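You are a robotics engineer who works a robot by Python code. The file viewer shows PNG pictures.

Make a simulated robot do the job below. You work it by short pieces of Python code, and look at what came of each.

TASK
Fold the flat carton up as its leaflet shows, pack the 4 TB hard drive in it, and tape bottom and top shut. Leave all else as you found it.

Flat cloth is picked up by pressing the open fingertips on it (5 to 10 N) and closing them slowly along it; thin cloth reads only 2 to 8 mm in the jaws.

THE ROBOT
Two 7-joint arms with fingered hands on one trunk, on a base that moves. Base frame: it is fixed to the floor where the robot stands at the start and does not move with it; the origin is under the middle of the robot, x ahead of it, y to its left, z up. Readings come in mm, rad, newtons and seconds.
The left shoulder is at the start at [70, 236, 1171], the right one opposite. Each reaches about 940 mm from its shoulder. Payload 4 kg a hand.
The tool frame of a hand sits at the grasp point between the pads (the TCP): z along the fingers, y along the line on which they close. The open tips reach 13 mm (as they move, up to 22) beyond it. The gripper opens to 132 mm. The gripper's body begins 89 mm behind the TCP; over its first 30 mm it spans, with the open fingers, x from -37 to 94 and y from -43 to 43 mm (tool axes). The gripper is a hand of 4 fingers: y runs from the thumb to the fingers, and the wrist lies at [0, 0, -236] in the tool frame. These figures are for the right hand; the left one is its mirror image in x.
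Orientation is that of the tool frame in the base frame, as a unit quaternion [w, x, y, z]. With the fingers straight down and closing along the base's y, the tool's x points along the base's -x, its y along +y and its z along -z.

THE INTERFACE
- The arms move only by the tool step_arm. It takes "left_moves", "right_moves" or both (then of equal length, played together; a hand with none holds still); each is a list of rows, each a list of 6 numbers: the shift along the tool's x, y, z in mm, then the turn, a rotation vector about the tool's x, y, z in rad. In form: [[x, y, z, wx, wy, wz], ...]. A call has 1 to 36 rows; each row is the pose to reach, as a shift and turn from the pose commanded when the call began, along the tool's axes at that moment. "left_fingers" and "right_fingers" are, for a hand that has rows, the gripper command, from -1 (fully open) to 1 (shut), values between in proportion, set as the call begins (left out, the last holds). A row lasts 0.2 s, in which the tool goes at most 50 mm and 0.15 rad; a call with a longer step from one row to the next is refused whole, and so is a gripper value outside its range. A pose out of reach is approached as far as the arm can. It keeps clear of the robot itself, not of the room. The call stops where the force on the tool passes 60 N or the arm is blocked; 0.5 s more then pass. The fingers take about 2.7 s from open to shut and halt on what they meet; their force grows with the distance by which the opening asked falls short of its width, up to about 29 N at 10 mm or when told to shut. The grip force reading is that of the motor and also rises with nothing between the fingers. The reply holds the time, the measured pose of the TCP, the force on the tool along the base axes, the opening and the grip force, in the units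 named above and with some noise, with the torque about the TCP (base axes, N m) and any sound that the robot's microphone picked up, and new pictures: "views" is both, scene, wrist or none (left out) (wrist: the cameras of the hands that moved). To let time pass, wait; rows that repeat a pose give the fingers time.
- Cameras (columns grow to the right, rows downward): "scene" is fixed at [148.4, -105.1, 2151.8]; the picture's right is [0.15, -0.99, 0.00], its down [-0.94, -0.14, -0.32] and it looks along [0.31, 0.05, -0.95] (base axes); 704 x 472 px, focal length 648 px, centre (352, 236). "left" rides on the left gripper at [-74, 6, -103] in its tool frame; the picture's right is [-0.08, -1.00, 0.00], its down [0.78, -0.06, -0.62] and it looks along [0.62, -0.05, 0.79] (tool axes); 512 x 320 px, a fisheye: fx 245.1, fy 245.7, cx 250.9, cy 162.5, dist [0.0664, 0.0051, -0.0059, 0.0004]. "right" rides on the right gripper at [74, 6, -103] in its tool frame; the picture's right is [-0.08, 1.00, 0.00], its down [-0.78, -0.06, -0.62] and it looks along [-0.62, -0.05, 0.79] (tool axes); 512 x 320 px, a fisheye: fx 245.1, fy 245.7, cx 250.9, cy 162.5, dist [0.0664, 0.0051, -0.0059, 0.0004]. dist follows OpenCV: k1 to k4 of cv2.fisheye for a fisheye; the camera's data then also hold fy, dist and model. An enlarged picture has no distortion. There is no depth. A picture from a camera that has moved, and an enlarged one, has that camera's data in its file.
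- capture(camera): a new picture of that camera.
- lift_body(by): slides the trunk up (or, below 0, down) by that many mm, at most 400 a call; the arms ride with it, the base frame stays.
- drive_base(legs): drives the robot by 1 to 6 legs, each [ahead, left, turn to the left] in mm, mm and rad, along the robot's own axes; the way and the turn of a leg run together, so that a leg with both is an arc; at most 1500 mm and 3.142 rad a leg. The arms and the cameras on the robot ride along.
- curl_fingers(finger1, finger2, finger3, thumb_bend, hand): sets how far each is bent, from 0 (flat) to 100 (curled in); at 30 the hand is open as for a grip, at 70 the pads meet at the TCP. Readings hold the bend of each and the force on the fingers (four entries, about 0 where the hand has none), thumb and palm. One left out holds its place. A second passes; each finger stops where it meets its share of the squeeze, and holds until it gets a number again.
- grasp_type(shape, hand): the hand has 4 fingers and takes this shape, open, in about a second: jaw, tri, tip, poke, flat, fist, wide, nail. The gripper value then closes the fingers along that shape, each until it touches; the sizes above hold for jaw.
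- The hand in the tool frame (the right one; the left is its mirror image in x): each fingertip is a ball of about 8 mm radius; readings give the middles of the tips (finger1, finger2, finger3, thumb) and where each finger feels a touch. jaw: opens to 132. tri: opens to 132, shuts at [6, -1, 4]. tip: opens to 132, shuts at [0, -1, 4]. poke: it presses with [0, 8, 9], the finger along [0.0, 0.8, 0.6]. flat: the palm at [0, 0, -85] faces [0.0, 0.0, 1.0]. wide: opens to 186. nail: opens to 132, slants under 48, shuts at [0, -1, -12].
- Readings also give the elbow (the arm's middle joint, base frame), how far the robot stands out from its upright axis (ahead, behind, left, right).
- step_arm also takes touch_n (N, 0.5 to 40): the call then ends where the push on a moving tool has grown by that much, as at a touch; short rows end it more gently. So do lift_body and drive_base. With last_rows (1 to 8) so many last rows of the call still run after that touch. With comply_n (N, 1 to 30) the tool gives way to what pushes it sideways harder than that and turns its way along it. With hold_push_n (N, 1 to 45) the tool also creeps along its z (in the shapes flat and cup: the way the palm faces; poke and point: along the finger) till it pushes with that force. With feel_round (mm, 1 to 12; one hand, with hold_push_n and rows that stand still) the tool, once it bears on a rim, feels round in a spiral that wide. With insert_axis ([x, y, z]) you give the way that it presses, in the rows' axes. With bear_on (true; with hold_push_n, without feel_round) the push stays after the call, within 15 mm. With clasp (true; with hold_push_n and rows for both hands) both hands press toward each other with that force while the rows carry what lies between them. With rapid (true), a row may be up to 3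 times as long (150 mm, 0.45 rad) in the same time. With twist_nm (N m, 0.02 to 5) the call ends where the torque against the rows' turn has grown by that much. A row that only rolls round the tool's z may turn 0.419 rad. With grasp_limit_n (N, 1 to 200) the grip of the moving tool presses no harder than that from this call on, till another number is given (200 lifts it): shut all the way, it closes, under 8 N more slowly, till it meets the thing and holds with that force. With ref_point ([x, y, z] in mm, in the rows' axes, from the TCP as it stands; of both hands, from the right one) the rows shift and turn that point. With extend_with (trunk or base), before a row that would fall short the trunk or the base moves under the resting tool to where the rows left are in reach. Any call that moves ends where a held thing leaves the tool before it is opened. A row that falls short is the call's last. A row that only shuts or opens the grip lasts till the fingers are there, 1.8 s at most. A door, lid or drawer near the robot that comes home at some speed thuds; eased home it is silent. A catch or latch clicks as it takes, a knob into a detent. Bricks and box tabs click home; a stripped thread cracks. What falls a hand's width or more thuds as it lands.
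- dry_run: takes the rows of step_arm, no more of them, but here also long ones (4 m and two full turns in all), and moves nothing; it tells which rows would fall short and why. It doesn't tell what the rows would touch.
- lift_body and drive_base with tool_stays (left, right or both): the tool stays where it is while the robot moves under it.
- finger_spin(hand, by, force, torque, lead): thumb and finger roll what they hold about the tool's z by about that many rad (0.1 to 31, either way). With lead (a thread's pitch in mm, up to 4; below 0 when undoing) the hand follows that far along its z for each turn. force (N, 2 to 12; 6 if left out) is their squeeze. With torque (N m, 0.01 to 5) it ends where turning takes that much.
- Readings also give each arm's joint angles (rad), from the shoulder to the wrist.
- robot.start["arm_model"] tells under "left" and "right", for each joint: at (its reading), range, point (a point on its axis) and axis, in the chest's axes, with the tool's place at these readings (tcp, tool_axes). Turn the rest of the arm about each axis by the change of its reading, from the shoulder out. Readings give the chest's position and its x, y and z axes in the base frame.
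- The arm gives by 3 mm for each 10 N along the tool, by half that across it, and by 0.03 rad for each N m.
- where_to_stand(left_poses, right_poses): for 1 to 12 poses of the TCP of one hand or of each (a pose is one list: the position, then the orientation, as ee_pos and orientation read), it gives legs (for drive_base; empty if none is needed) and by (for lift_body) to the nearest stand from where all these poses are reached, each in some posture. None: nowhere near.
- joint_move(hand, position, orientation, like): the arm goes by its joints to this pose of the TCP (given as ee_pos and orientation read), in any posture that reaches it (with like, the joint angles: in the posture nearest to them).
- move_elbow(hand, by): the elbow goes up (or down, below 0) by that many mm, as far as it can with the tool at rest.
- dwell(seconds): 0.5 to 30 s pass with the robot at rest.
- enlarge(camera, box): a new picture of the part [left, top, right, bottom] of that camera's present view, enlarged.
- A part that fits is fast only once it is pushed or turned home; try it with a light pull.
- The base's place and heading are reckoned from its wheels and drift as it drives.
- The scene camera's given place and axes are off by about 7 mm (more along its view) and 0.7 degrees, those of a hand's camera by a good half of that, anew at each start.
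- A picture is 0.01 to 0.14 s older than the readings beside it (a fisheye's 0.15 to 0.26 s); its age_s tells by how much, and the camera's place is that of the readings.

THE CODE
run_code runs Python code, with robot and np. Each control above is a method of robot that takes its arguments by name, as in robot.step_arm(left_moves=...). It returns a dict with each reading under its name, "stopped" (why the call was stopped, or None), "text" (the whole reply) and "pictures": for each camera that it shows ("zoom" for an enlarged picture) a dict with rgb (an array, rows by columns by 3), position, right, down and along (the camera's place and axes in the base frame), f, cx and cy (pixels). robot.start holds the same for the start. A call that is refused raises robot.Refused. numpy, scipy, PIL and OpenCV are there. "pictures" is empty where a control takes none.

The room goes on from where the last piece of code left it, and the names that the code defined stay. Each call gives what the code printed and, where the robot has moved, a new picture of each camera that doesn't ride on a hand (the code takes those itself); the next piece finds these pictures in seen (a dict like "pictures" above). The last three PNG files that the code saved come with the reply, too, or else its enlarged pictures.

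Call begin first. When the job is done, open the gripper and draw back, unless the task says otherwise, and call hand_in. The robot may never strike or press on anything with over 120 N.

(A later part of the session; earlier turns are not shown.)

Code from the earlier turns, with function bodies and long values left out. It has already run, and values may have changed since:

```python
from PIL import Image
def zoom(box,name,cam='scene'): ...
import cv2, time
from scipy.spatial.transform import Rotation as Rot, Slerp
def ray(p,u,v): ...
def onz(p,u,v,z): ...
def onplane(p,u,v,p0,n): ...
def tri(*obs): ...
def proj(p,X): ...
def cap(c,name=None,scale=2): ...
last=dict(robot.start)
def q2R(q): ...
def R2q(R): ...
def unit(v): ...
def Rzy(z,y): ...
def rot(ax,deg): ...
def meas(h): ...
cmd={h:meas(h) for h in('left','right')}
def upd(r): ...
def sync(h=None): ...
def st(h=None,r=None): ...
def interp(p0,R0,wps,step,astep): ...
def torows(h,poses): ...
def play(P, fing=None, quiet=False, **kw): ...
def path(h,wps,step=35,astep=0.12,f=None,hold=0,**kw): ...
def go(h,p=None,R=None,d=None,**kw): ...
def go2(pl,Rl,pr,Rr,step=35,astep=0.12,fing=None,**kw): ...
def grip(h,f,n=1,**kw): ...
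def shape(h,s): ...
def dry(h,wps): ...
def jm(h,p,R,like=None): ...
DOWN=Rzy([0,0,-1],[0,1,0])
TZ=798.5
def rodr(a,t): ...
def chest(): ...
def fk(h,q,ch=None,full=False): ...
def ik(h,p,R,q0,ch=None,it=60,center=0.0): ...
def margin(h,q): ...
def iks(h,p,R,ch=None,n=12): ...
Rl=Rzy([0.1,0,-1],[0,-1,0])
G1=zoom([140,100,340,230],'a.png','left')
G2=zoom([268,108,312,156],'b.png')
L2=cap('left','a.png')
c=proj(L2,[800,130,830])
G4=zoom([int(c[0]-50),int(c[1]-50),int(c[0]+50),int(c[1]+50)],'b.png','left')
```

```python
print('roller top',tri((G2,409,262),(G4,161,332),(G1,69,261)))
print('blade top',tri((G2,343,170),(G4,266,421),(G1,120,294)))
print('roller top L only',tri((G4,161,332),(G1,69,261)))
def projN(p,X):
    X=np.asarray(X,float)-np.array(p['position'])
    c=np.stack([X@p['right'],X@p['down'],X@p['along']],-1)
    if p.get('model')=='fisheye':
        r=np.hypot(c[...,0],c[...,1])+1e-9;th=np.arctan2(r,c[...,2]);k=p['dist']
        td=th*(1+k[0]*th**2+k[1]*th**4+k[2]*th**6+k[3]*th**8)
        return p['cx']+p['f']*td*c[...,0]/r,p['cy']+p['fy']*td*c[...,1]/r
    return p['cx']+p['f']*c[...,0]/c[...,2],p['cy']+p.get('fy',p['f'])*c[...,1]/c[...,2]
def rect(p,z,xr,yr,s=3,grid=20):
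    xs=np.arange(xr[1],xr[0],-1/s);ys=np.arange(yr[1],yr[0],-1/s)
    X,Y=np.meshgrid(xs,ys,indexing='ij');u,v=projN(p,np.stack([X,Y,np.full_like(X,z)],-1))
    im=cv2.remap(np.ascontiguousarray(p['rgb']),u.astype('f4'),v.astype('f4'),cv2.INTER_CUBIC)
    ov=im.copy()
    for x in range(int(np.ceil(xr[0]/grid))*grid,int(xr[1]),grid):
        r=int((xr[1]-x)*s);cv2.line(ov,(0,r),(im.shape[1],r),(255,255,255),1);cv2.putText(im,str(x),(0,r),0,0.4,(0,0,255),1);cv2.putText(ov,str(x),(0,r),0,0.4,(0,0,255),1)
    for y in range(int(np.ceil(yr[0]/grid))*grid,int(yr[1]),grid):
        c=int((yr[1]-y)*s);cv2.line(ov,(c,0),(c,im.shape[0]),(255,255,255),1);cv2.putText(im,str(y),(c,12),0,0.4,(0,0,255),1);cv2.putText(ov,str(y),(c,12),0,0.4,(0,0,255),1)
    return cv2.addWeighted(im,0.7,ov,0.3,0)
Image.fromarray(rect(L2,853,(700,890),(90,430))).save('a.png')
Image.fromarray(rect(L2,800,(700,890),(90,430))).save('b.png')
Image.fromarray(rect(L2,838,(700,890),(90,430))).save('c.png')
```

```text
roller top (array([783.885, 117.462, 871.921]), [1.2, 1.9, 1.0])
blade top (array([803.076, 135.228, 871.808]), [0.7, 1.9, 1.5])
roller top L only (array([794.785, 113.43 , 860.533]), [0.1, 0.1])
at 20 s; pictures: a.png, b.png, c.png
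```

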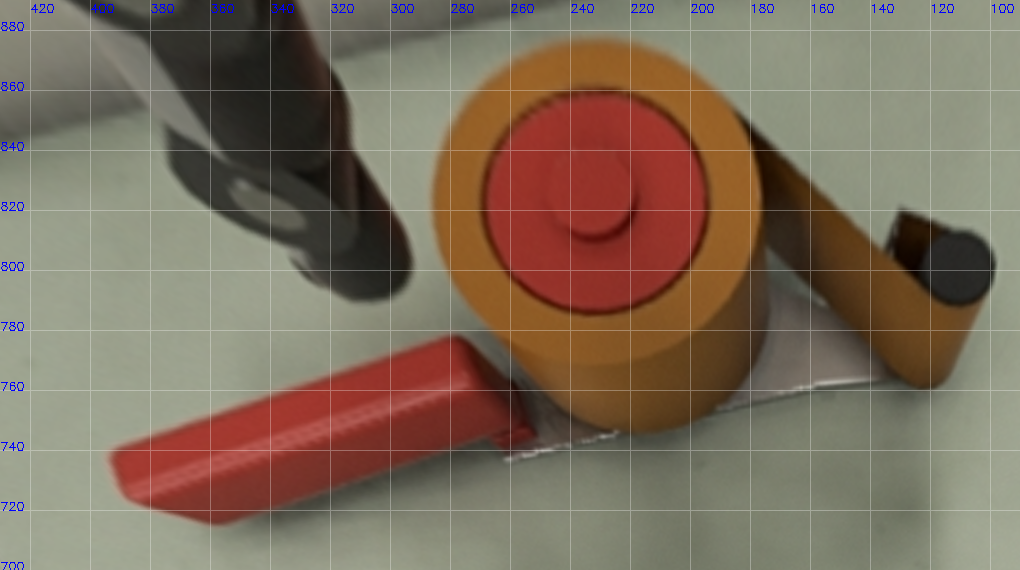

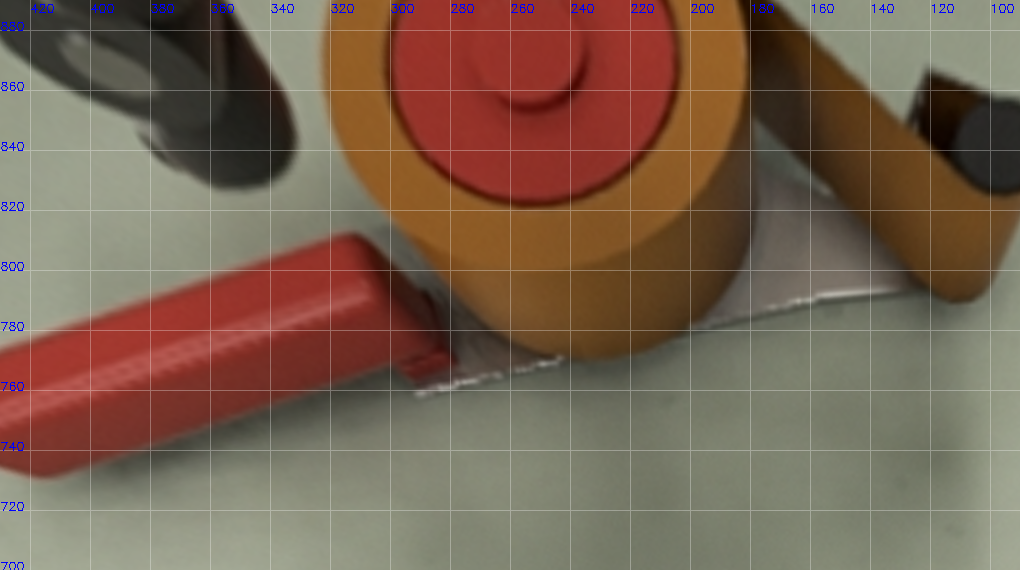

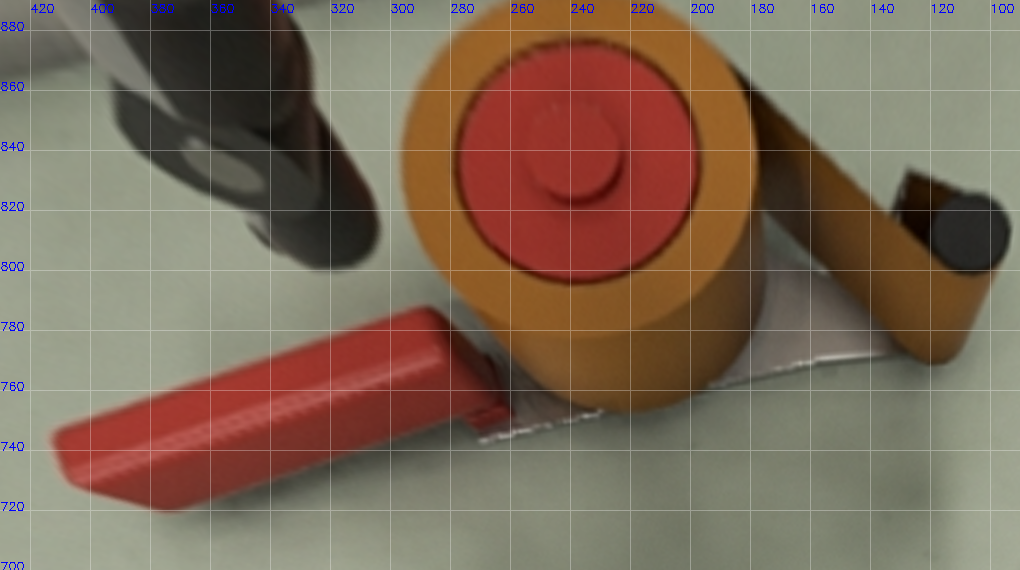

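```python
go('left',[520,250,1000],Rzy([0.3,0,-1],[0,-1,0]))
go('right',[480,-330,1000],Rzy([0.3,0,-1],[0,1,0]))
ang=np.arctan2(0.241,0.971)
N=np.array([np.cos(ang),np.sin(ang),0]);U=np.array([-np.sin(ang),np.cos(ang),0]);Zv=np.array([0,0,1.])
RT=np.column_stack([N,U,Zv])
Z2=zoom([140,185,360,350],'a.png')
r=upd(robot.drive_base(legs=[[0,0,float(ang)],[-130,30,0]]));sync()
print(r['text'])
```

```text
>> left joints allow a turn about the tool's z of: [4.189, -1.745]
left p [ 519.7  252.6 1000.2] z [ 0.29  0.   -0.96] y [ 0.01 -1.    0.  ] F [-0.4, 0.3, 0.4] T [0.01, -0.01, 0.01] gap 131.8 gf 0.1 ff [0.0, 0.1, 0.0, 0.0, 0.1, 0.0]
  >> right joints allow a turn about the tool's z of: [1.92, -4.189]
right p [ 478.4 -330.6  999.5] z [ 0.29 -0.01 -0.96] y [ 0.    1.   -0.01] F [0.1, 0.2, 0.0] T [0.04, -0.01, -0.02] gap 132.1 gf 0.1 ff [0.0, 0.0, 0.0, 0.0, 0.0, 0.0]
time: 27.3
left_ee_pos: [305.7, 365.8, 1001.1]
left_orientation: [-0.017, 0.982, 0.121, 0.145]
left_force: [1.1, 0.5, -0.5]
left_wrist_torque: [0.01, -0.03, 0.03]
left_finger_gap: 131.8
left_grip_force: 0.1
left_shape: jaw
left_bend: [30.0, 30.0, 30.0, 30.0]
left_finger forces: [0.0, 0.0, 0.0, 0.1, 0.0, 0.0]
left_fingertips: [[-23.1, 73.0, 5.7], [0.0, 72.9, 5.7], [23.3, 73.3, 4.8], [0.3, -75.9, 4.4]]
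left_joint angles: [2.32, 0.869, -2.08, 2.115, -1.29, 0.168, 1.203]
left_elbow: [0.9, 530.8, 1324.2]
right_ee_pos: [402.5, -210.6, 1000.8]
right_orientation: [0.145, -0.118, 0.982, 0.015]
right_force: [-0.6, -0.2, 0.0]
right_wrist_torque: [0.03, 0.04, -0.03]
right_finger_gap: 132.1
right_grip_force: 0.0
right_shape: jaw
right_bend: [30.0, 30.0, 30.0, 30.0]
right_finger forces: [0.1, 0.0, 0.0, 0.0, 0.0, 0.1]
right_fingertips: [[22.7, 74.1, 5.0], [0.0, 73.1, 4.1], [-23.4, 74.6, 4.3], [-0.7, -75.4, 4.1]]
right_joint angles: [-0.309, 2.246, 0.426, 2.244, -1.012, 0.246, 1.089]
right_elbow: [141.4, -446.5, 1378.6]
trunk travel left (down, up): [-649.0, 291.0]
robot x, y, heading: [-135.7, -2.4, 0.237]
stands out: [553.0, 288.0, 561.0, 583.0]
chest position: [-135.8, -1.4, 1170.7]
chest axes: [[0.9715, 0.2369, -0.0014], [-0.2369, 0.9715, 0.0001], [0.0013, 0.0003, 1.0]]
at 27 s; pictures: scene, a.png
```

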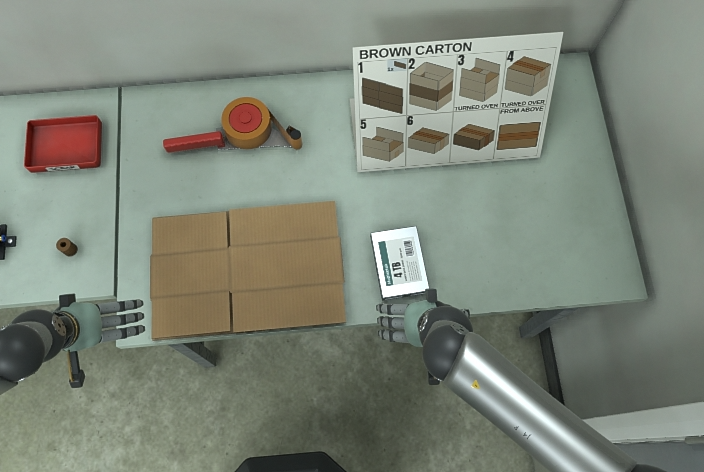

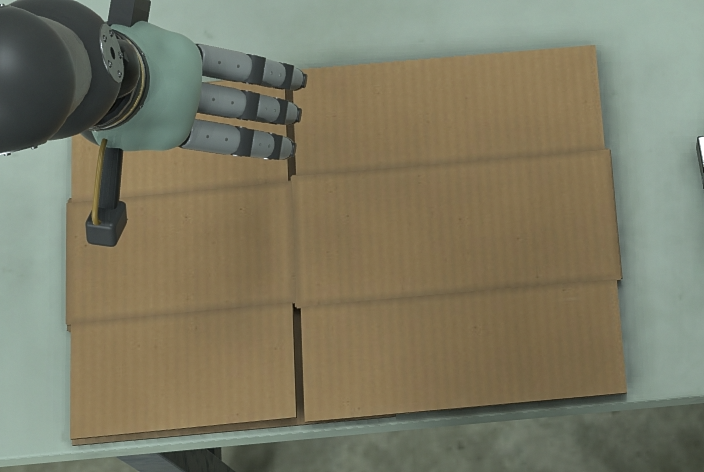

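```python
O=np.array([347.7,140.7,TZ])
def W(*p):
    p=p[0] if len(p)==1 else p
    return O+RT@np.array(p,float)
def Tt(p): return RT.T@(np.array(p,float)-O)
def RW(z,y): return RT@Rzy(z,y)
def st(h=None,r=None):
    for k in([h] if h else('left','right')):
        p,R=meas(k);R=RT.T@R
        print(k,'p',Tt(p).round(1),'z',R[:,2].round(2),'y',R[:,1].round(2),'F',(RT.T@last[k+'_force']).round(1),'T',(RT.T@last[k+'_wrist_torque']).round(2),'gap',last[k+'_finger_gap'],'gf',last[k+'_grip_force'],'ff',last[k+'_finger forces'],'q',np.round(last[k+'_joint angles'],2))
def tgo(h,p=None,R=None,d=None,**kw):
    return go(h,None if p is None else W(p),None if R is None else RT@R,None if d is None else RT@np.array(d,float),**kw)
def tpath(h,wps,**kw): return path(h,[(W(p),RT@R) for p,R in wps],**kw)
def tdry(h,wps): return dry(h,[(W(p),RT@R) for p,R in wps])
def tcmd(h): return Tt(cmd[h][0]),RT.T@cmd[h][1]
def tmeas(h): p,R=meas(h);return Tt(p),RT.T@R
def tgo2(pl,Rl,pr,Rr,**kw): return go2(W(pl),None if Rl is None else RT@Rl,W(pr),None if Rr is None else RT@Rr,**kw)
def tips(h):
    p,R=tmeas(h);return np.array([p+R@np.array(t) for t in last[h+'_fingertips']]).round(1)
def tcam(p):
    q=dict(p);q['position']=Tt(p['position'])
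    for k in('right','down','along'):q[k]=RT.T@np.array(p[k])
    return q
import re
_play_src=None
def play(P,fing=None,quiet=False,**kw):
    n=len(next(iter(P.values())))
    for i in range(0,n,36):
        a={}
        for h in P:
            a[h+'_moves']=torows(h,P[h][i:i+36])
            if fing and h in fing and i==0: a[h+'_fingers']=fing[h]
        r=upd(robot.step_arm(**a,**kw))
        soft=any(k in kw for k in('comply_n','hold_push_n'))
        for h in P:
            tp,tR=P[h][i:i+36][-1]
            mp,mR=meas(h)
            err=np.linalg.norm(mp-tp);ae=np.linalg.norm(Rot.from_matrix(mR.T@tR).as_rotvec())
            if r['stopped'] or soft or 'out of reach' in r['text']: sync(h)
            else: cmd[h]=(tp,tR)
            if err>4 or ae>0.04: print('  !',h,'err',round(err,1),round(ae,3))
        extra=[l for l in r['text'].split('\n') if not(l.startswith(('left_','right_','time','trunk','robot x','stands','chest','at ')) or 'joints allow' in l)]
        if extra: print('  >>',' | '.join(extra))
        if r['stopped'] or 'out of reach' in r['text']: break
    if not quiet:
        for h in P: st(h)
    return r
def lift(by):
    r=upd(robot.lift_body(by=by));sync()
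    if r['stopped']:print('STOP',r['stopped'])
    print('chest',Tt(last['chest position']).round(0))
st();print(Tt(last['chest position']))
Rv=Rzy([0.75,-0.25,-0.65],[0,-1,0])
tdry('left',[([-70,0,200],Rv),([-70,0,20],Rv)])
```

```text
left p [ 13.5 228.6 202.6] z [ 0.29 -0.   -0.96] y [ 0. -1.  0.] F [ 1.2  0.2 -0.5] T [ 0.   -0.03  0.03] gap 131.8 gf 0.1 ff [0.0, 0.0, 0.0, 0.1, 0.0, 0.0] q [ 2.32  0.87 -2.08  2.12 -1.29  0.17  1.2 ]
right p [ -31.4 -354.2  202.3] z [ 0.29 -0.01 -0.96] y [ 0.  1. -0.] F [-0.6 -0.   0. ] T [ 0.04  0.03 -0.03] gap 132.1 gf 0.0 ff [0.1, 0.0, 0.0, 0.0, 0.0, 0.1] q [-0.31  2.25  0.43  2.24 -1.01  0.25  1.09]
[-503.493  -21.446  372.2  ]
left hand would fall short: row 1, 2 (row 1: joint 4 at its end (1 is at the shoulder); short by 96.0 mm and 0.244 rad; another posture of the arm reaches the last pose; with extend_with the robot looks for a place from which the rows are in reach)
left fingertips at the last pose, as now bent (base frame): [[275.0, 47.0, 809.0], [290.0, 51.0, 826.0], [305.0, 54.0, 843.0], [281.0, 199.0, 802.0]]
at 27 s; pictures: scene
```

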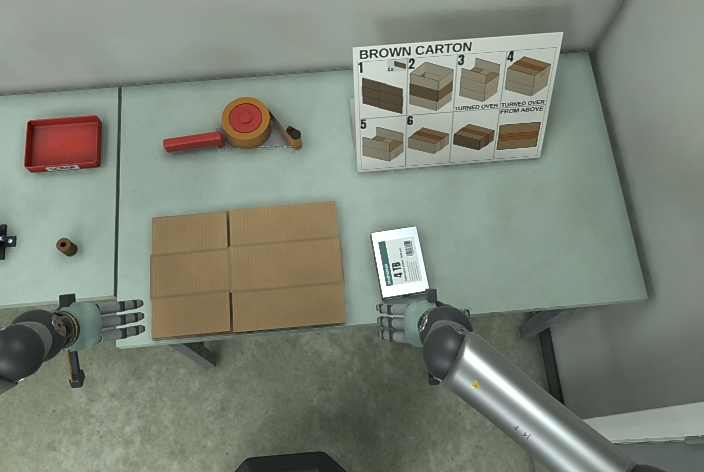

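```python
Rv=Rzy([0.6,-0.3,-0.7],[-0.3,-1,0])
r=tdry('left',[([0,80,130],Rv),([-60,0,90],Rv),([-60,0,20],Rv)])
if 'every row' in r['text']:
    tpath('left',[([0,80,130],Rv),([-70,0,90],Rv),([-70,0,10],Rv)])
    L3=cap('left','a.png')
```

```text
every row is in reach
left fingertips at the last pose, as now bent (base frame): [[269.0, 53.0, 804.0], [286.0, 52.0, 820.0], [302.0, 52.0, 836.0], [304.0, 201.0, 808.0]]
left p [-67.6   0.4   8.8] z [ 0.62 -0.31 -0.72] y [-0.36 -0.93  0.09] F [-0.5  0.5 -0.2] T [ 0.02 -0.01 -0.04] gap 131.8 gf 0.1 ff [0.1, 0.1, 0.0, 0.0, 0.0, 0.0] q [ 1.71  0.33 -2.23  2.36 -0.82 -1.08  1.42]
at 30 s; pictures: scene, a.png
```

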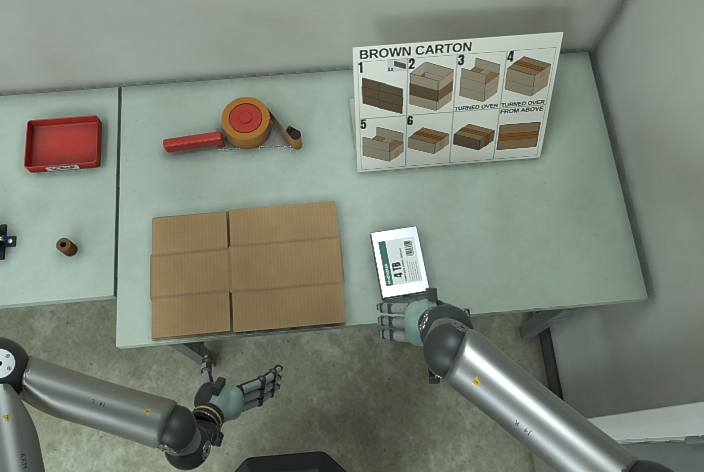

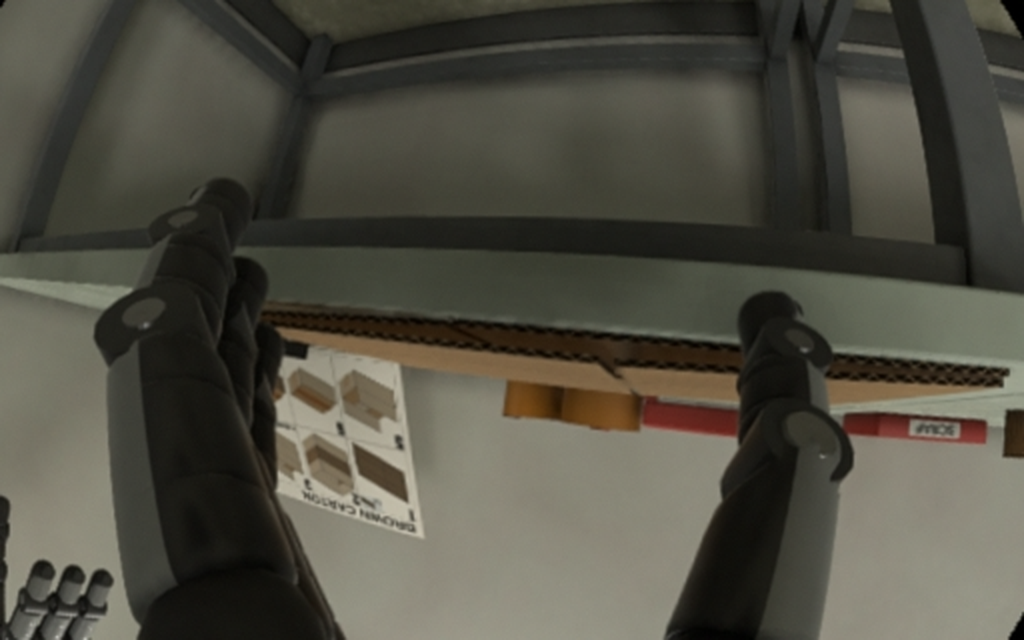

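```python
def rectp(p,o,ex,ey,xr,yr,s=3,grid=20):
    # p: camera in table frame; picture x along ex, up along ey
    xs=np.arange(xr[0],xr[1],1/s);ys=np.arange(yr[1],yr[0],-1/s)
    Y,X=np.meshgrid(ys,xs,indexing='ij')
    P=np.array(o,float)+X[...,None]*np.array(ex,float)+Y[...,None]*np.array(ey,float)
    u,v=projN(p,P)
    im=cv2.remap(np.ascontiguousarray(p['rgb']),u.astype('f4'),v.astype('f4'),cv2.INTER_CUBIC)
    ov=im.copy()
    for y in range(int(np.ceil(yr[0]/grid))*grid,int(yr[1])+1,grid):
        r=int((yr[1]-y)*s);cv2.line(ov,(0,r),(im.shape[1],r),(255,255,255),1)
        for I in(im,ov):cv2.putText(I,str(y),(0,r),0,0.4,(0,0,255),1)
    for x in range(int(np.ceil(xr[0]/grid))*grid,int(xr[1])+1,grid):
        c=int((x-xr[0])*s);cv2.line(ov,(c,0),(c,im.shape[0]),(255,255,255),1)
        for I in(im,ov):cv2.putText(I,str(x),(c,12),0,0.4,(0,0,255),1)
    return cv2.addWeighted(im,0.78,ov,0.22,0)
def save(a,n): Image.fromarray(a).save(n)
E1=zoom([200,130,380,230],'a.png','left')
E1=tcam(E1)
print(E1['position'])
save(rectp(E1,[5,0,0],[0,-1,0],[0,0,1],(-120,110),(-40,50),s=4,grid=10),'b.png')
save(rectp(tcam(L3),[5,0,0],[0,-1,0],[0,0,1],(-240,240),(-60,60),s=2,grid=20),'c.png')
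```

```text
[-185.754   40.334   31.8  ]
at 30 s; pictures: a.png, b.png, c.png
```

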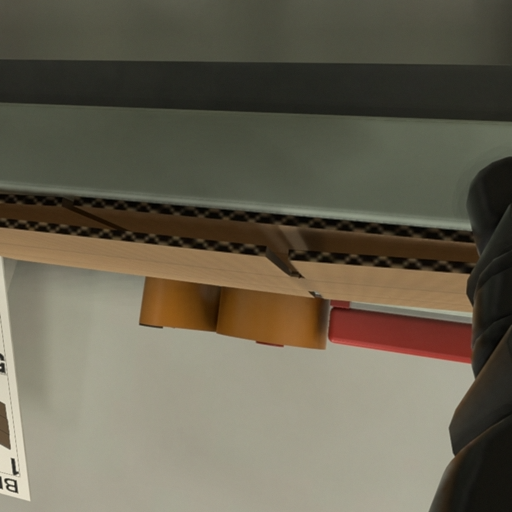

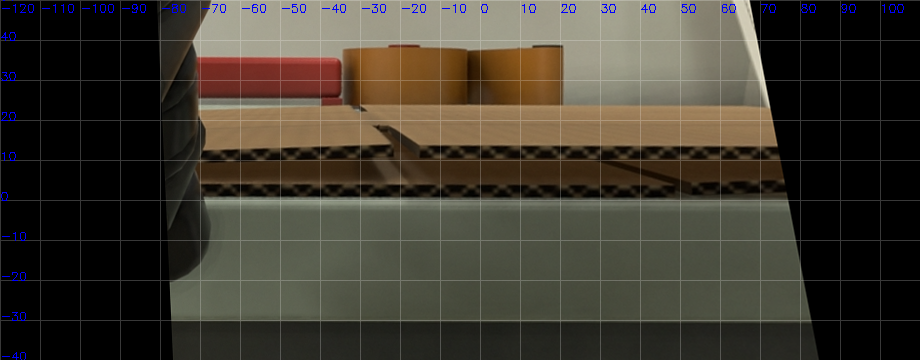

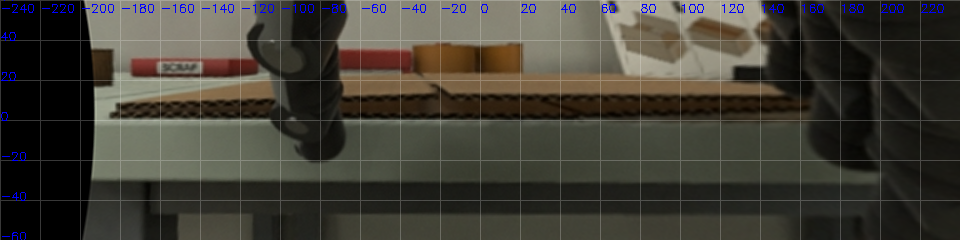

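```python
DL=Rzy([0,0,-1],[0,-1,0]);DR=Rzy([0,0,-1],[0,1,0])
tpath('left',[([-70,0,100],Rv),([20,0,170],Rzy([0.1,0,-1],[0,-1,0]))])
L4=tcam(cap('left'))
def top(p,z,nr,ur,s=2,grid=20): return rectp(p,[0,0,z],[0,-1,0],[1,0,0],(-ur[1],-ur[0]),nr,s,grid)
save(top(L4,10,(-60,320),(-260,260)),'a.png')
S1=tcam(cap('scene'))
save(top(S1,10,(-60,320),(-260,260)),'b.png')
```

```text
left p [ 22.   -0.6 169.1] z [ 0.1  0.  -1. ] y [-0. -1. -0.] F [-1.4  1.  -1. ] T [-0.03  0.02  0.  ] gap 131.8 gf 0.1 ff [0.1, 0.0, 0.1, 0.0, 0.1, 0.0] q [ 2.1   0.22 -1.93  1.72 -1.25  0.37  1.49]
at 33 s; pictures: scene, a.png, b.png
```

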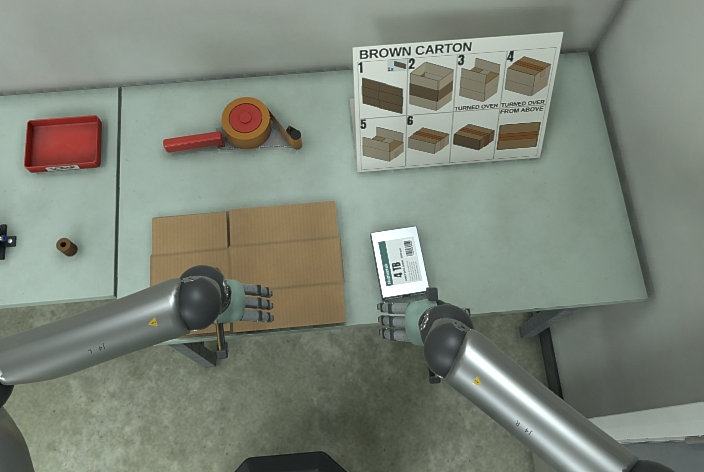

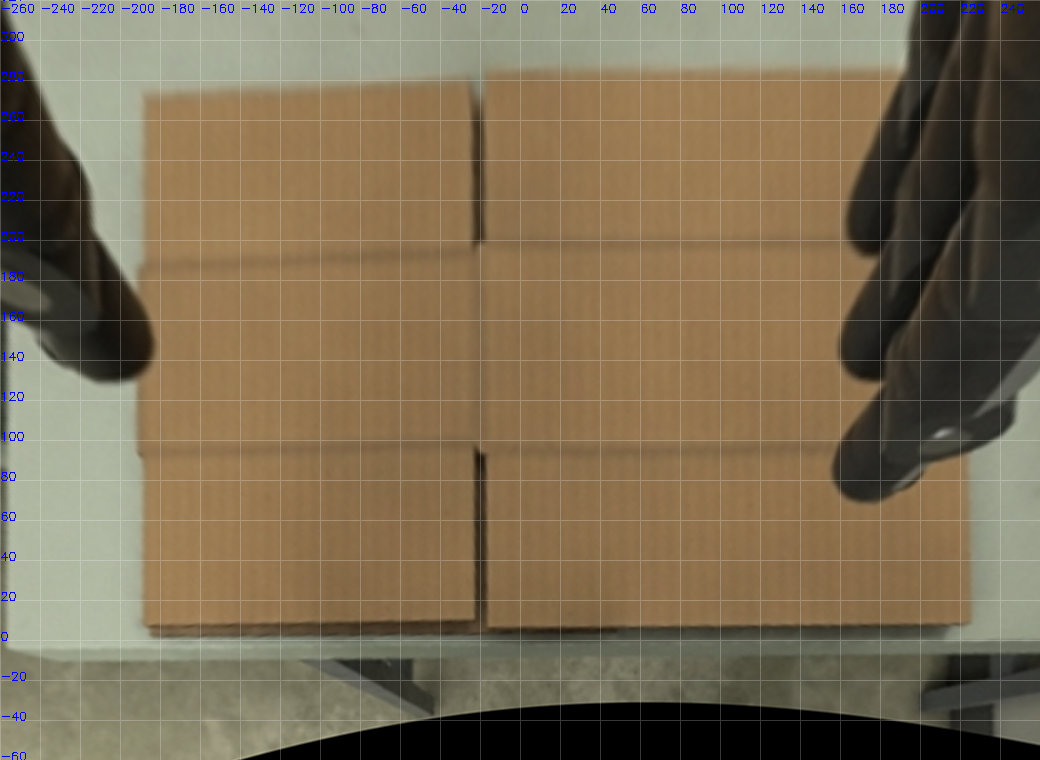

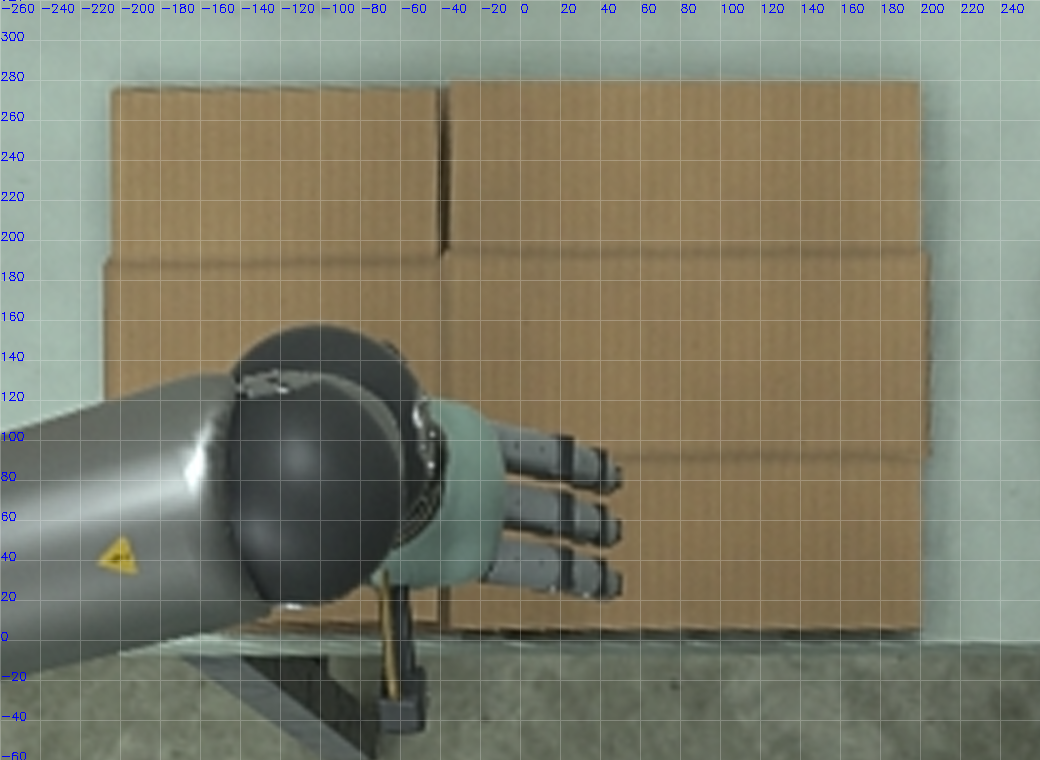

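```python
SC=np.array([2.,-14.,0.])
def scam(p):
    q=tcam(p);q['position']=q['position']+SC;return q
tgo('left',[175,-15,45],DL)
tgo('left',[175,-15,5],step=5,touch_n=2.5)
print(tips('left'))
```

```text
left p [177.9 -15.9  42.9] z [-0. -0. -1.] y [-0. -1.  0.] F [-0.1  0.2  0.3] T [-0.   -0.02 -0.04] gap 131.8 gf 0.0 ff [0.1, 0.1, 0.1, 0.1, 0.0, 0.0] q [ 1.72 -0.26 -2.42  0.58 -1.11  0.81  0.98]
  ! left err 22.5 0.004
  >> stopped in row 5 (left hand): the force on the tool changed by as much as was asked; the commanded pose now lies on the row's line, as far along as the tool got
left p [177.2 -17.8  27.2] z [-0. -0. -1.] y [-0. -1.  0.] F [-0.4  0.8  1.8] T [-0.08  0.02  0.03] gap 131.8 gf 0.0 ff [0.5, 0.5, 0.6, 0.0, 0.3, 0.1] q [ 1.68 -0.27 -2.44  0.56 -1.09  0.8   0.99]
[[154.1 -90.8  21.8]
 [177.2 -90.7  21.8]
 [200.5 -91.2  22.7]
 [177.2  58.4  23.6]]
at 36 s; pictures: scene
```

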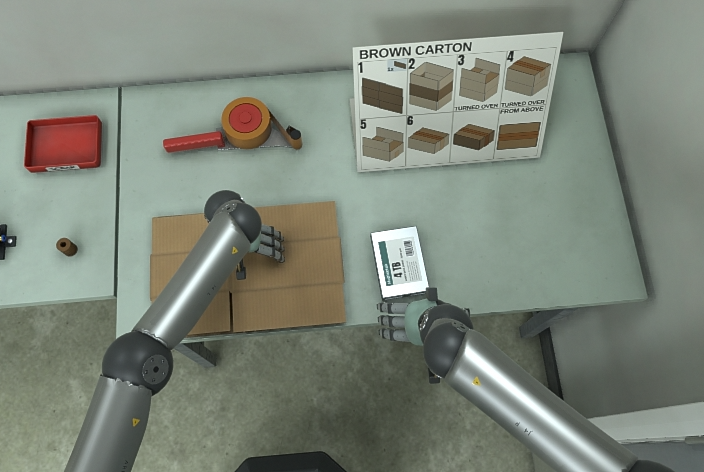

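```python
tgo('left',d=[-60,0,0],step=8,hold_push_n=3)
S2=scam(cap('scene'));save(top(S2,10,(-160,320),(-260,260)),'b.png')
```

```text
left p [116.3 -15.7  26.5] z [-0. -0. -1.] y [ 0. -1.  0.] F [-0.1 -0.9  2.3] T [-0.16  0.01 -0.02] gap 132.0 gf 0.1 ff [1.0, 1.0, 0.6, 0.0, 0.6, 0.0] q [ 1.76 -0.03 -2.12  1.08 -1.15  0.43  1.15]
at 38 s; pictures: scene, b.png
```

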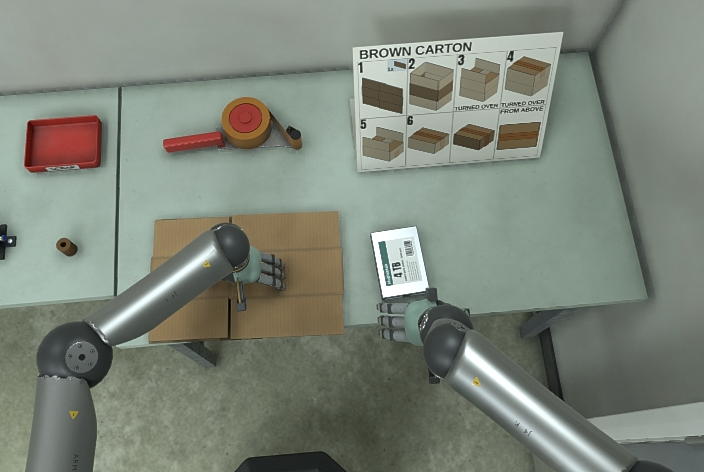

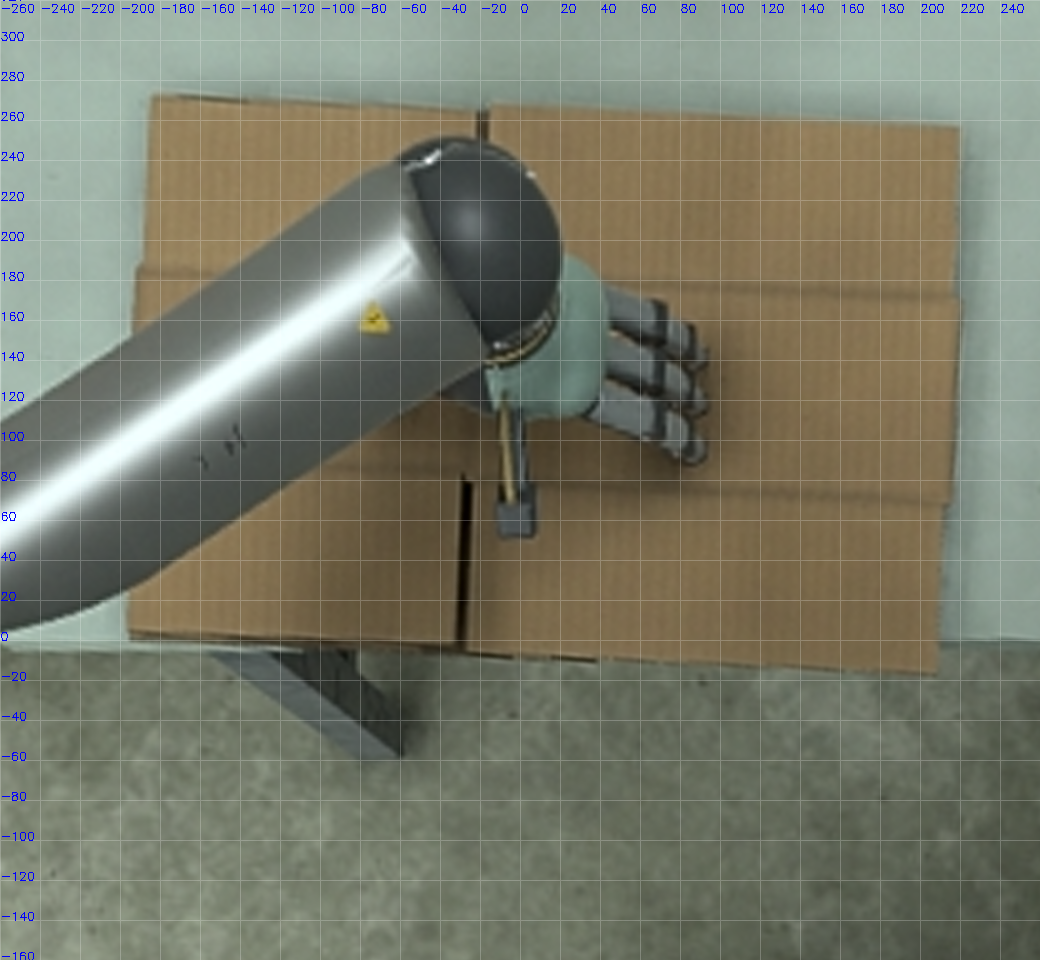

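```python
tgo('left',d=[0,0,20])
tgo('left',[165,0,45],DL)
tgo('left',[165,0,5],step=5,touch_n=3)
grip('left',-1,n=6,hold_push_n=8)
tgo('left',d=[-50,0,0],step=6,hold_push_n=8)
S2=scam(cap('scene'));save(top(S2,10,(-160,320),(-260,260)),'b.png')
```

```text
left p [115.6 -16.3  47.7] z [-0.  0. -1.] y [ 0. -1. -0.] F [ 0.3 -0.1 -0.5] T [0.02 0.   0.02] gap 132.0 gf 0.2 ff [0.0, 0.1, 0.1, 0.1, 0.1, 0.0] q [ 1.8  -0.02 -2.1   1.09 -1.18  0.45  1.14]
left p [164.4  -2.5  46. ] z [-0.  0. -1.] y [-0. -1. -0.] F [-1.2 -0.1  0.3] T [0.01 0.01 0.02] gap 132.0 gf 0.0 ff [0.0, 0.0, 0.1, 0.1, 0.0, 0.1] q [ 1.75 -0.15 -2.25  0.75 -1.18  0.62  0.96]
  ! left err 21.3 0.003
  >> stopped in row 6 (left hand): the force on the tool changed by as much as was asked; the commanded pose now lies on the row's line, as far along as the tool got
left p [165.4  -2.   26.2] z [-0. -0. -1.] y [-0. -1.  0.] F [-0.3  0.5  0.3] T [-0.11  0.02  0.02] gap 131.9 gf 0.1 ff [0.4, 0.5, 0.5, 0.1, 0.0, 0.1] q [ 1.71 -0.16 -2.26  0.71 -1.16  0.62  0.96]
left p [165.4  -1.7  25.8] z [-0.   -0.01 -1.  ] y [-0.   -1.    0.01] F [-0.8  2.4  8.8] T [-0.4   0.02 -0.04] gap 131.7 gf 0.1 ff [2.1, 2.2, 2.6, 0.1, 1.2, 0.0] q [ 1.7  -0.15 -2.26  0.71 -1.15  0.61  0.96]
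left p [118.9  -1.7  25.3] z [ 0.01 -0.01 -1.  ] y [ 0.   -1.    0.01] F [2.5 0.3 7.9] T [-0.42 -0.03  0.15] gap 131.7 gf 0.0 ff [2.0, 3.0, 1.6, 0.1, 1.0, 0.0] q [ 1.75  0.03 -2.08  1.11 -1.17  0.38  1.12]
at 45 s; pictures: scene, b.png
```

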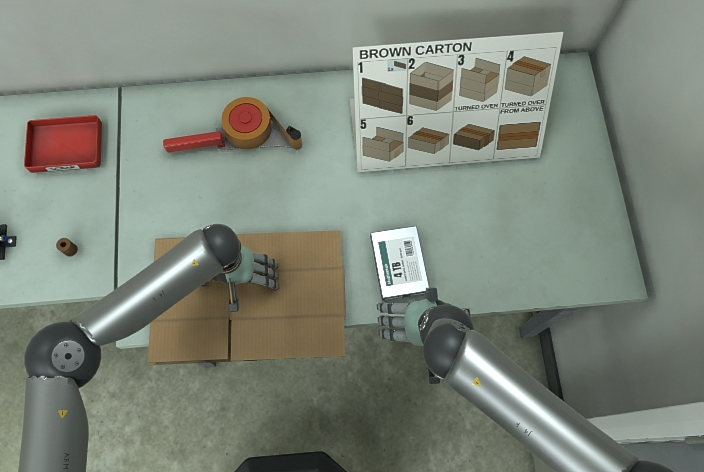

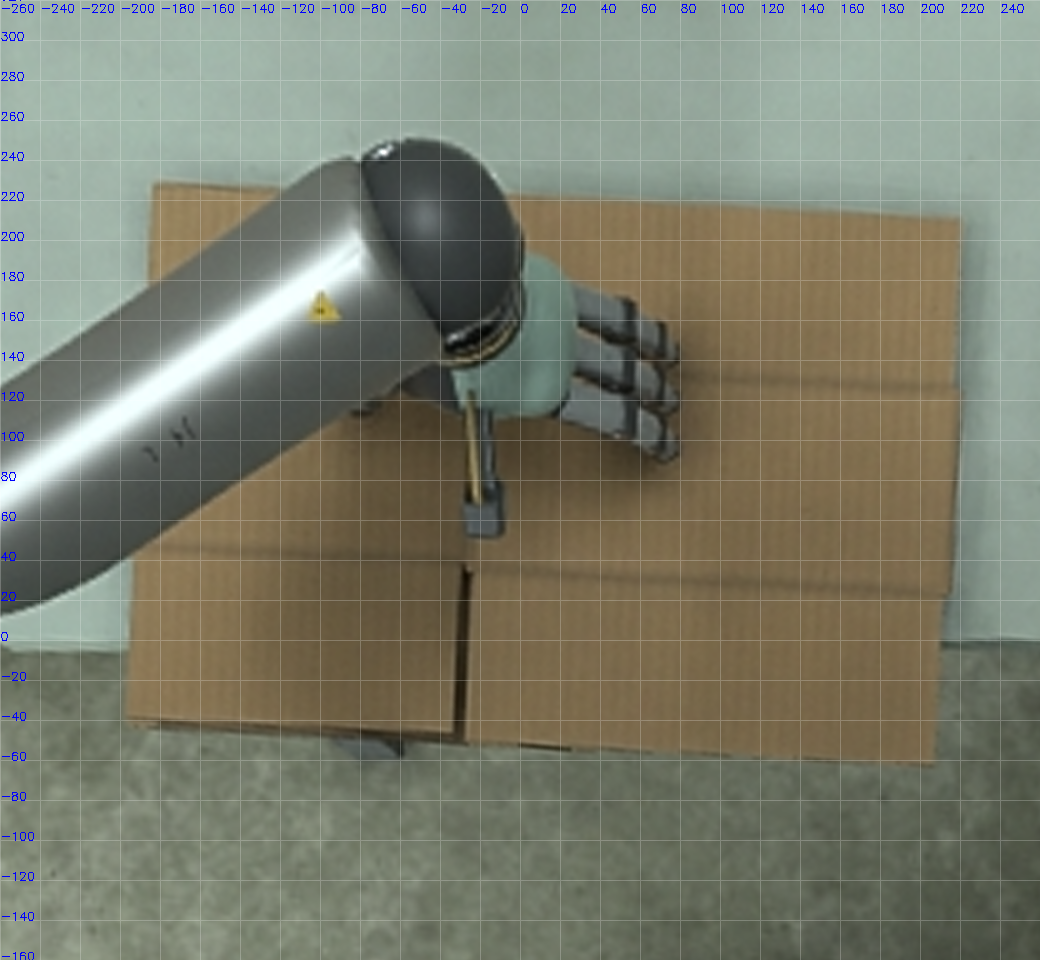

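```python
p,R=tcmd('left')
tgo('left',p+[-56,0,0],rot([0,0,1],2.9)@R,step=6,hold_push_n=8)
tgo('left',d=[0,0,25],step=6)
S2=scam(cap('scene'));save(top(S2,10,(-160,320),(-260,260)),'b.png')
a=np.radians(25)
RG=Rzy([np.sin(a),np.cos(a),0],[0,0,1]);LG=Rzy([np.sin(a),-np.cos(a),0],[0,0,1])
def tiks(h,p,R,n=12,ch=None):
    out=iks(h,W(p),RT@R,ch=ch,n=n);return [(m,q,Tt(e).round(0)) for m,q,e in out]
for h,p,R in(('right',[-25,-195,10],RG),('left',[-25,165,5],LG)):
    for s in tiks(h,p,R)[:3]:print(h,s)
    for s in tiks(h,[140,p[1],170],rot([0,1,0],90)@R)[:3]:print(h,'up',s)
```

```text
left p [61.7 -2.  25.8] z [ 0.   -0.01 -1.  ] y [ 0.05 -1.    0.01] F [ 3.  -0.1  7.2] T [-0.37 -0.02  0.16] gap 131.6 gf 0.1 ff [2.5, 2.1, 1.7, 0.0, 1.4, 0.0] q [ 1.76  0.14 -1.99  1.41 -1.2   0.24  1.33]
  ! left err 4.5 0.014
left p [59.3  0.  47.6] z [ 0.  0. -1.] y [ 0.05 -1.   -0.  ] F [-0.8 -0.2  0.8] T [0.02 0.01 0.  ] gap 131.8 gf 0.1 ff [0.0, 0.0, 0.0, 0.0, 0.1, 0.0] q [ 1.8   0.14 -1.97  1.42 -1.24  0.27  1.33]
right (0.8, array([-0.12,  0.83, -0.25,  1.71, -0.62,  0.67,  0.45]), array([-436., -509.,  132.]))
right (0.79, array([ 0.68,  1.17, -1.63,  1.72,  0.49,  0.69,  1.  ]), array([-336., -566.,  246.]))
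right (0.78, array([-0.06,  0.96, -0.46,  1.73, -0.35,  0.71,  0.58]), array([-422., -535.,  162.]))
right up (0.23, array([ 1.39,  0.74, -1.3 ,  1.03, -1.24,  0.89,  1.99]), array([-164., -472.,  332.]))
left (0.82, array([ 0.59,  1.19, -1.54,  1.69,  0.47,  0.74,  1.  ]), array([-343.,  522.,  244.]))
left (0.81, array([ 0.48,  1.18, -1.37,  1.7 ,  0.38,  0.75,  0.95]), array([-354.,  523.,  236.]))
left (0.81, array([ 0.49,  1.18, -1.39,  1.7 ,  0.38,  0.75,  0.96]), array([-353.,  523.,  236.]))
left up (0.56, array([ 1.52,  0.83, -1.61,  1.14, -0.91,  1.04,  2.22]), array([-176.,  447.,  360.]))
left up (0.41, array([ 1.47,  0.81, -1.5 ,  1.09, -1.06,  1.  ,  2.11]), array([-172.,  441.,  350.]))
left up (0.37, array([ 1.46,  0.8 , -1.46,  1.07, -1.1 ,  0.99,  2.08]), array([-170.,  439.,  348.]))
at 49 s; pictures: scene, b.png
```

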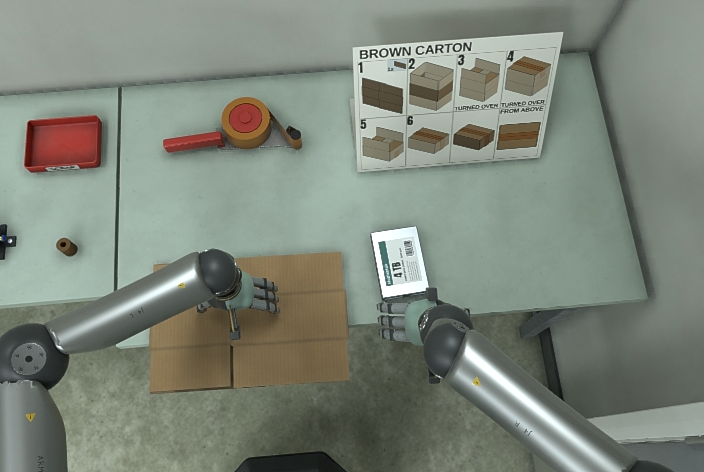

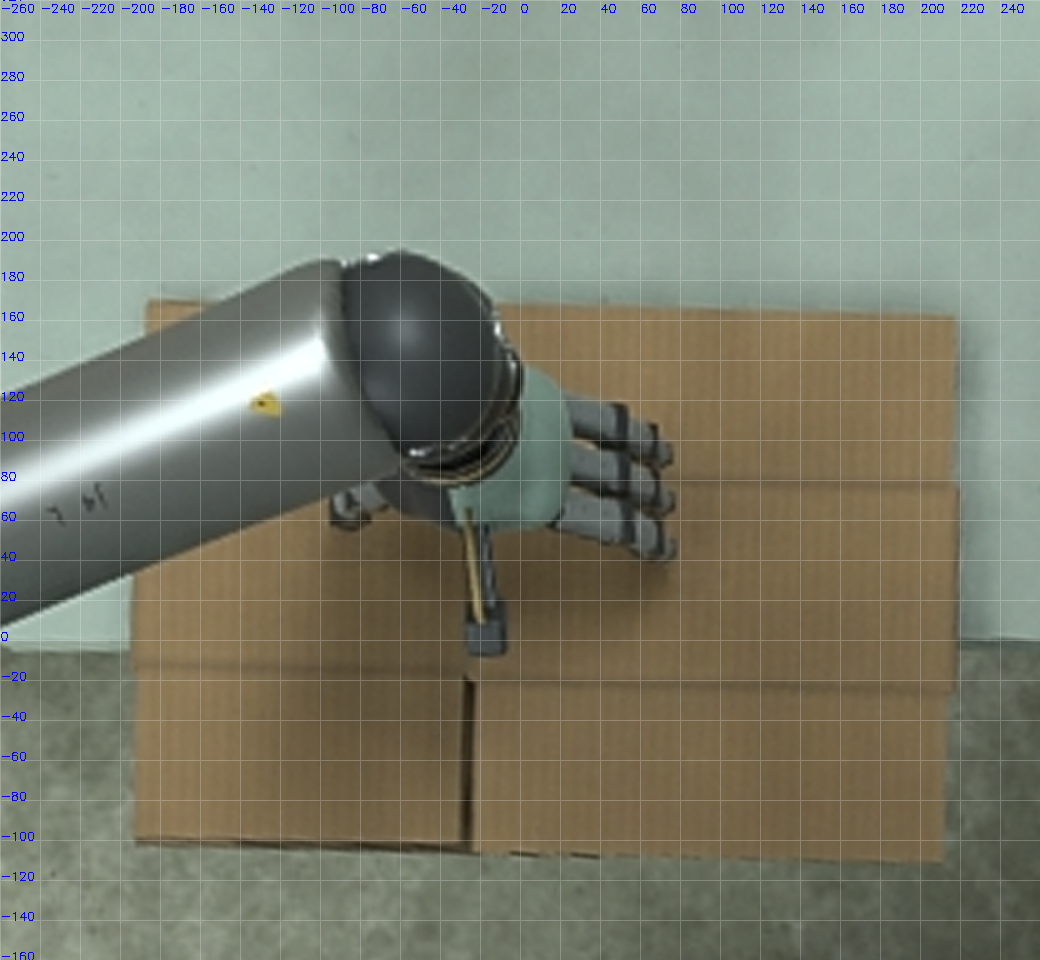

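```python
tgo('left',[40,120,140],f=0)
r1=tdry('left',[([-90,270,130],LG),([-60,240,5],LG)])
r2=tdry('right',[([-90,-300,130],RG),([-62,-270,10],RG)])
if 'every row' in r1['text'] and 'every row' in r2['text']:
    tgo2([-90,270,130],LG,[-90,-300,130],RG,fing={'left':0,'right':0})
    tgo2([-60,240,5],LG,[-62,-270,10],RG)
    print(tips('left'),tips('right'))
    Lc=tcam(cap('left','a.png'));Rc=tcam(cap('right','b.png'))
```

```text
! left err 4.5 0.012
left p [ 37.7 117.1 137.4] z [ 0.  0. -1.] y [ 0.05 -1.   -0.  ] F [-0.1 -0.1  0.2] T [-0.01  0.    0.  ] gap 72.0 gf 0.1 ff [0.0, 0.0, 0.1, 0.0, 0.1, 0.0] q [ 2.09  0.45 -2.08  1.74 -1.23  0.4   1.29]
every row is in reach
left fingertips at the last pose, as now bent (base frame): [[215.0, 342.0, 844.0], [233.0, 356.0, 844.0], [251.0, 371.0, 845.0], [232.0, 358.0, 757.0]]
every row is in reach
right fingertips at the last pose, as now bent (base frame): [[334.0, -126.0, 881.0], [357.0, -131.0, 881.0], [379.0, -135.0, 881.0], [356.0, -132.0, 732.0]]
left p [-91.1 269.1 130. ] z [ 0.42 -0.91 -0.02] y [ 0.   -0.02  1.  ] F [ 1.6 -0.3  0. ] T [-0.03  0.01  0.  ] gap 65.2 gf 0.0 ff [0.0, 0.0, 0.0, 0.0, 0.0, 0.0] q [ 1.58  1.73 -2.35  1.99  0.3   0.92  1.05]
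right p [ -87.6 -298.7  130.3] z [ 0.43  0.9  -0.  ] y [0. 0. 1.] F [-0.1 -0.4 -0.7] T [ 0.01  0.02 -0.02] gap 65.5 gf 0.1 ff [0.1, 0.0, 0.1, 0.0, 0.0, 0.0] q [-0.43  0.75  0.52  1.95 -1.11  0.73  0.53]
  ! right err 4.3 0.004
left p [-61.4 241.6   4.9] z [ 0.42 -0.91 -0.01] y [-0.   -0.01  1.  ] F [0.3 0.3 0. ] T [ 0.02  0.01 -0.04] gap 65.2 gf 0.1 ff [0.1, 0.0, 0.0, 0.0, 0.0, 0.1] q [ 0.95  1.26 -2.14  1.61  0.9   0.82  1.23]
right p [ -58.  -271.6    9.6] z [0.42 0.91 0.  ] y [-0.  0.  1.] F [0.2 1.  0.1] T [ 0.   -0.02 -0.01] gap 65.5 gf 0.0 ff [0.0, 0.1, 0.1, 0.0, 0.0, 0.0] q [-0.25  0.75  0.11  1.62 -1.04  0.74  0.23]
[[-80.3 227.1  45.6]
 [-59.4 236.5  45.4]
 [-38.1 246.6  46. ]
 [-60.5 239.6 -38.2]] [[ -76.8 -257.3   50.2]
 [ -56.2 -267.1   50.3]
 [ -35.1 -277.4   50.1]
 [ -56.3 -268.5  -32.5]]
at 57 s; pictures: scene, a.png, b.png
```

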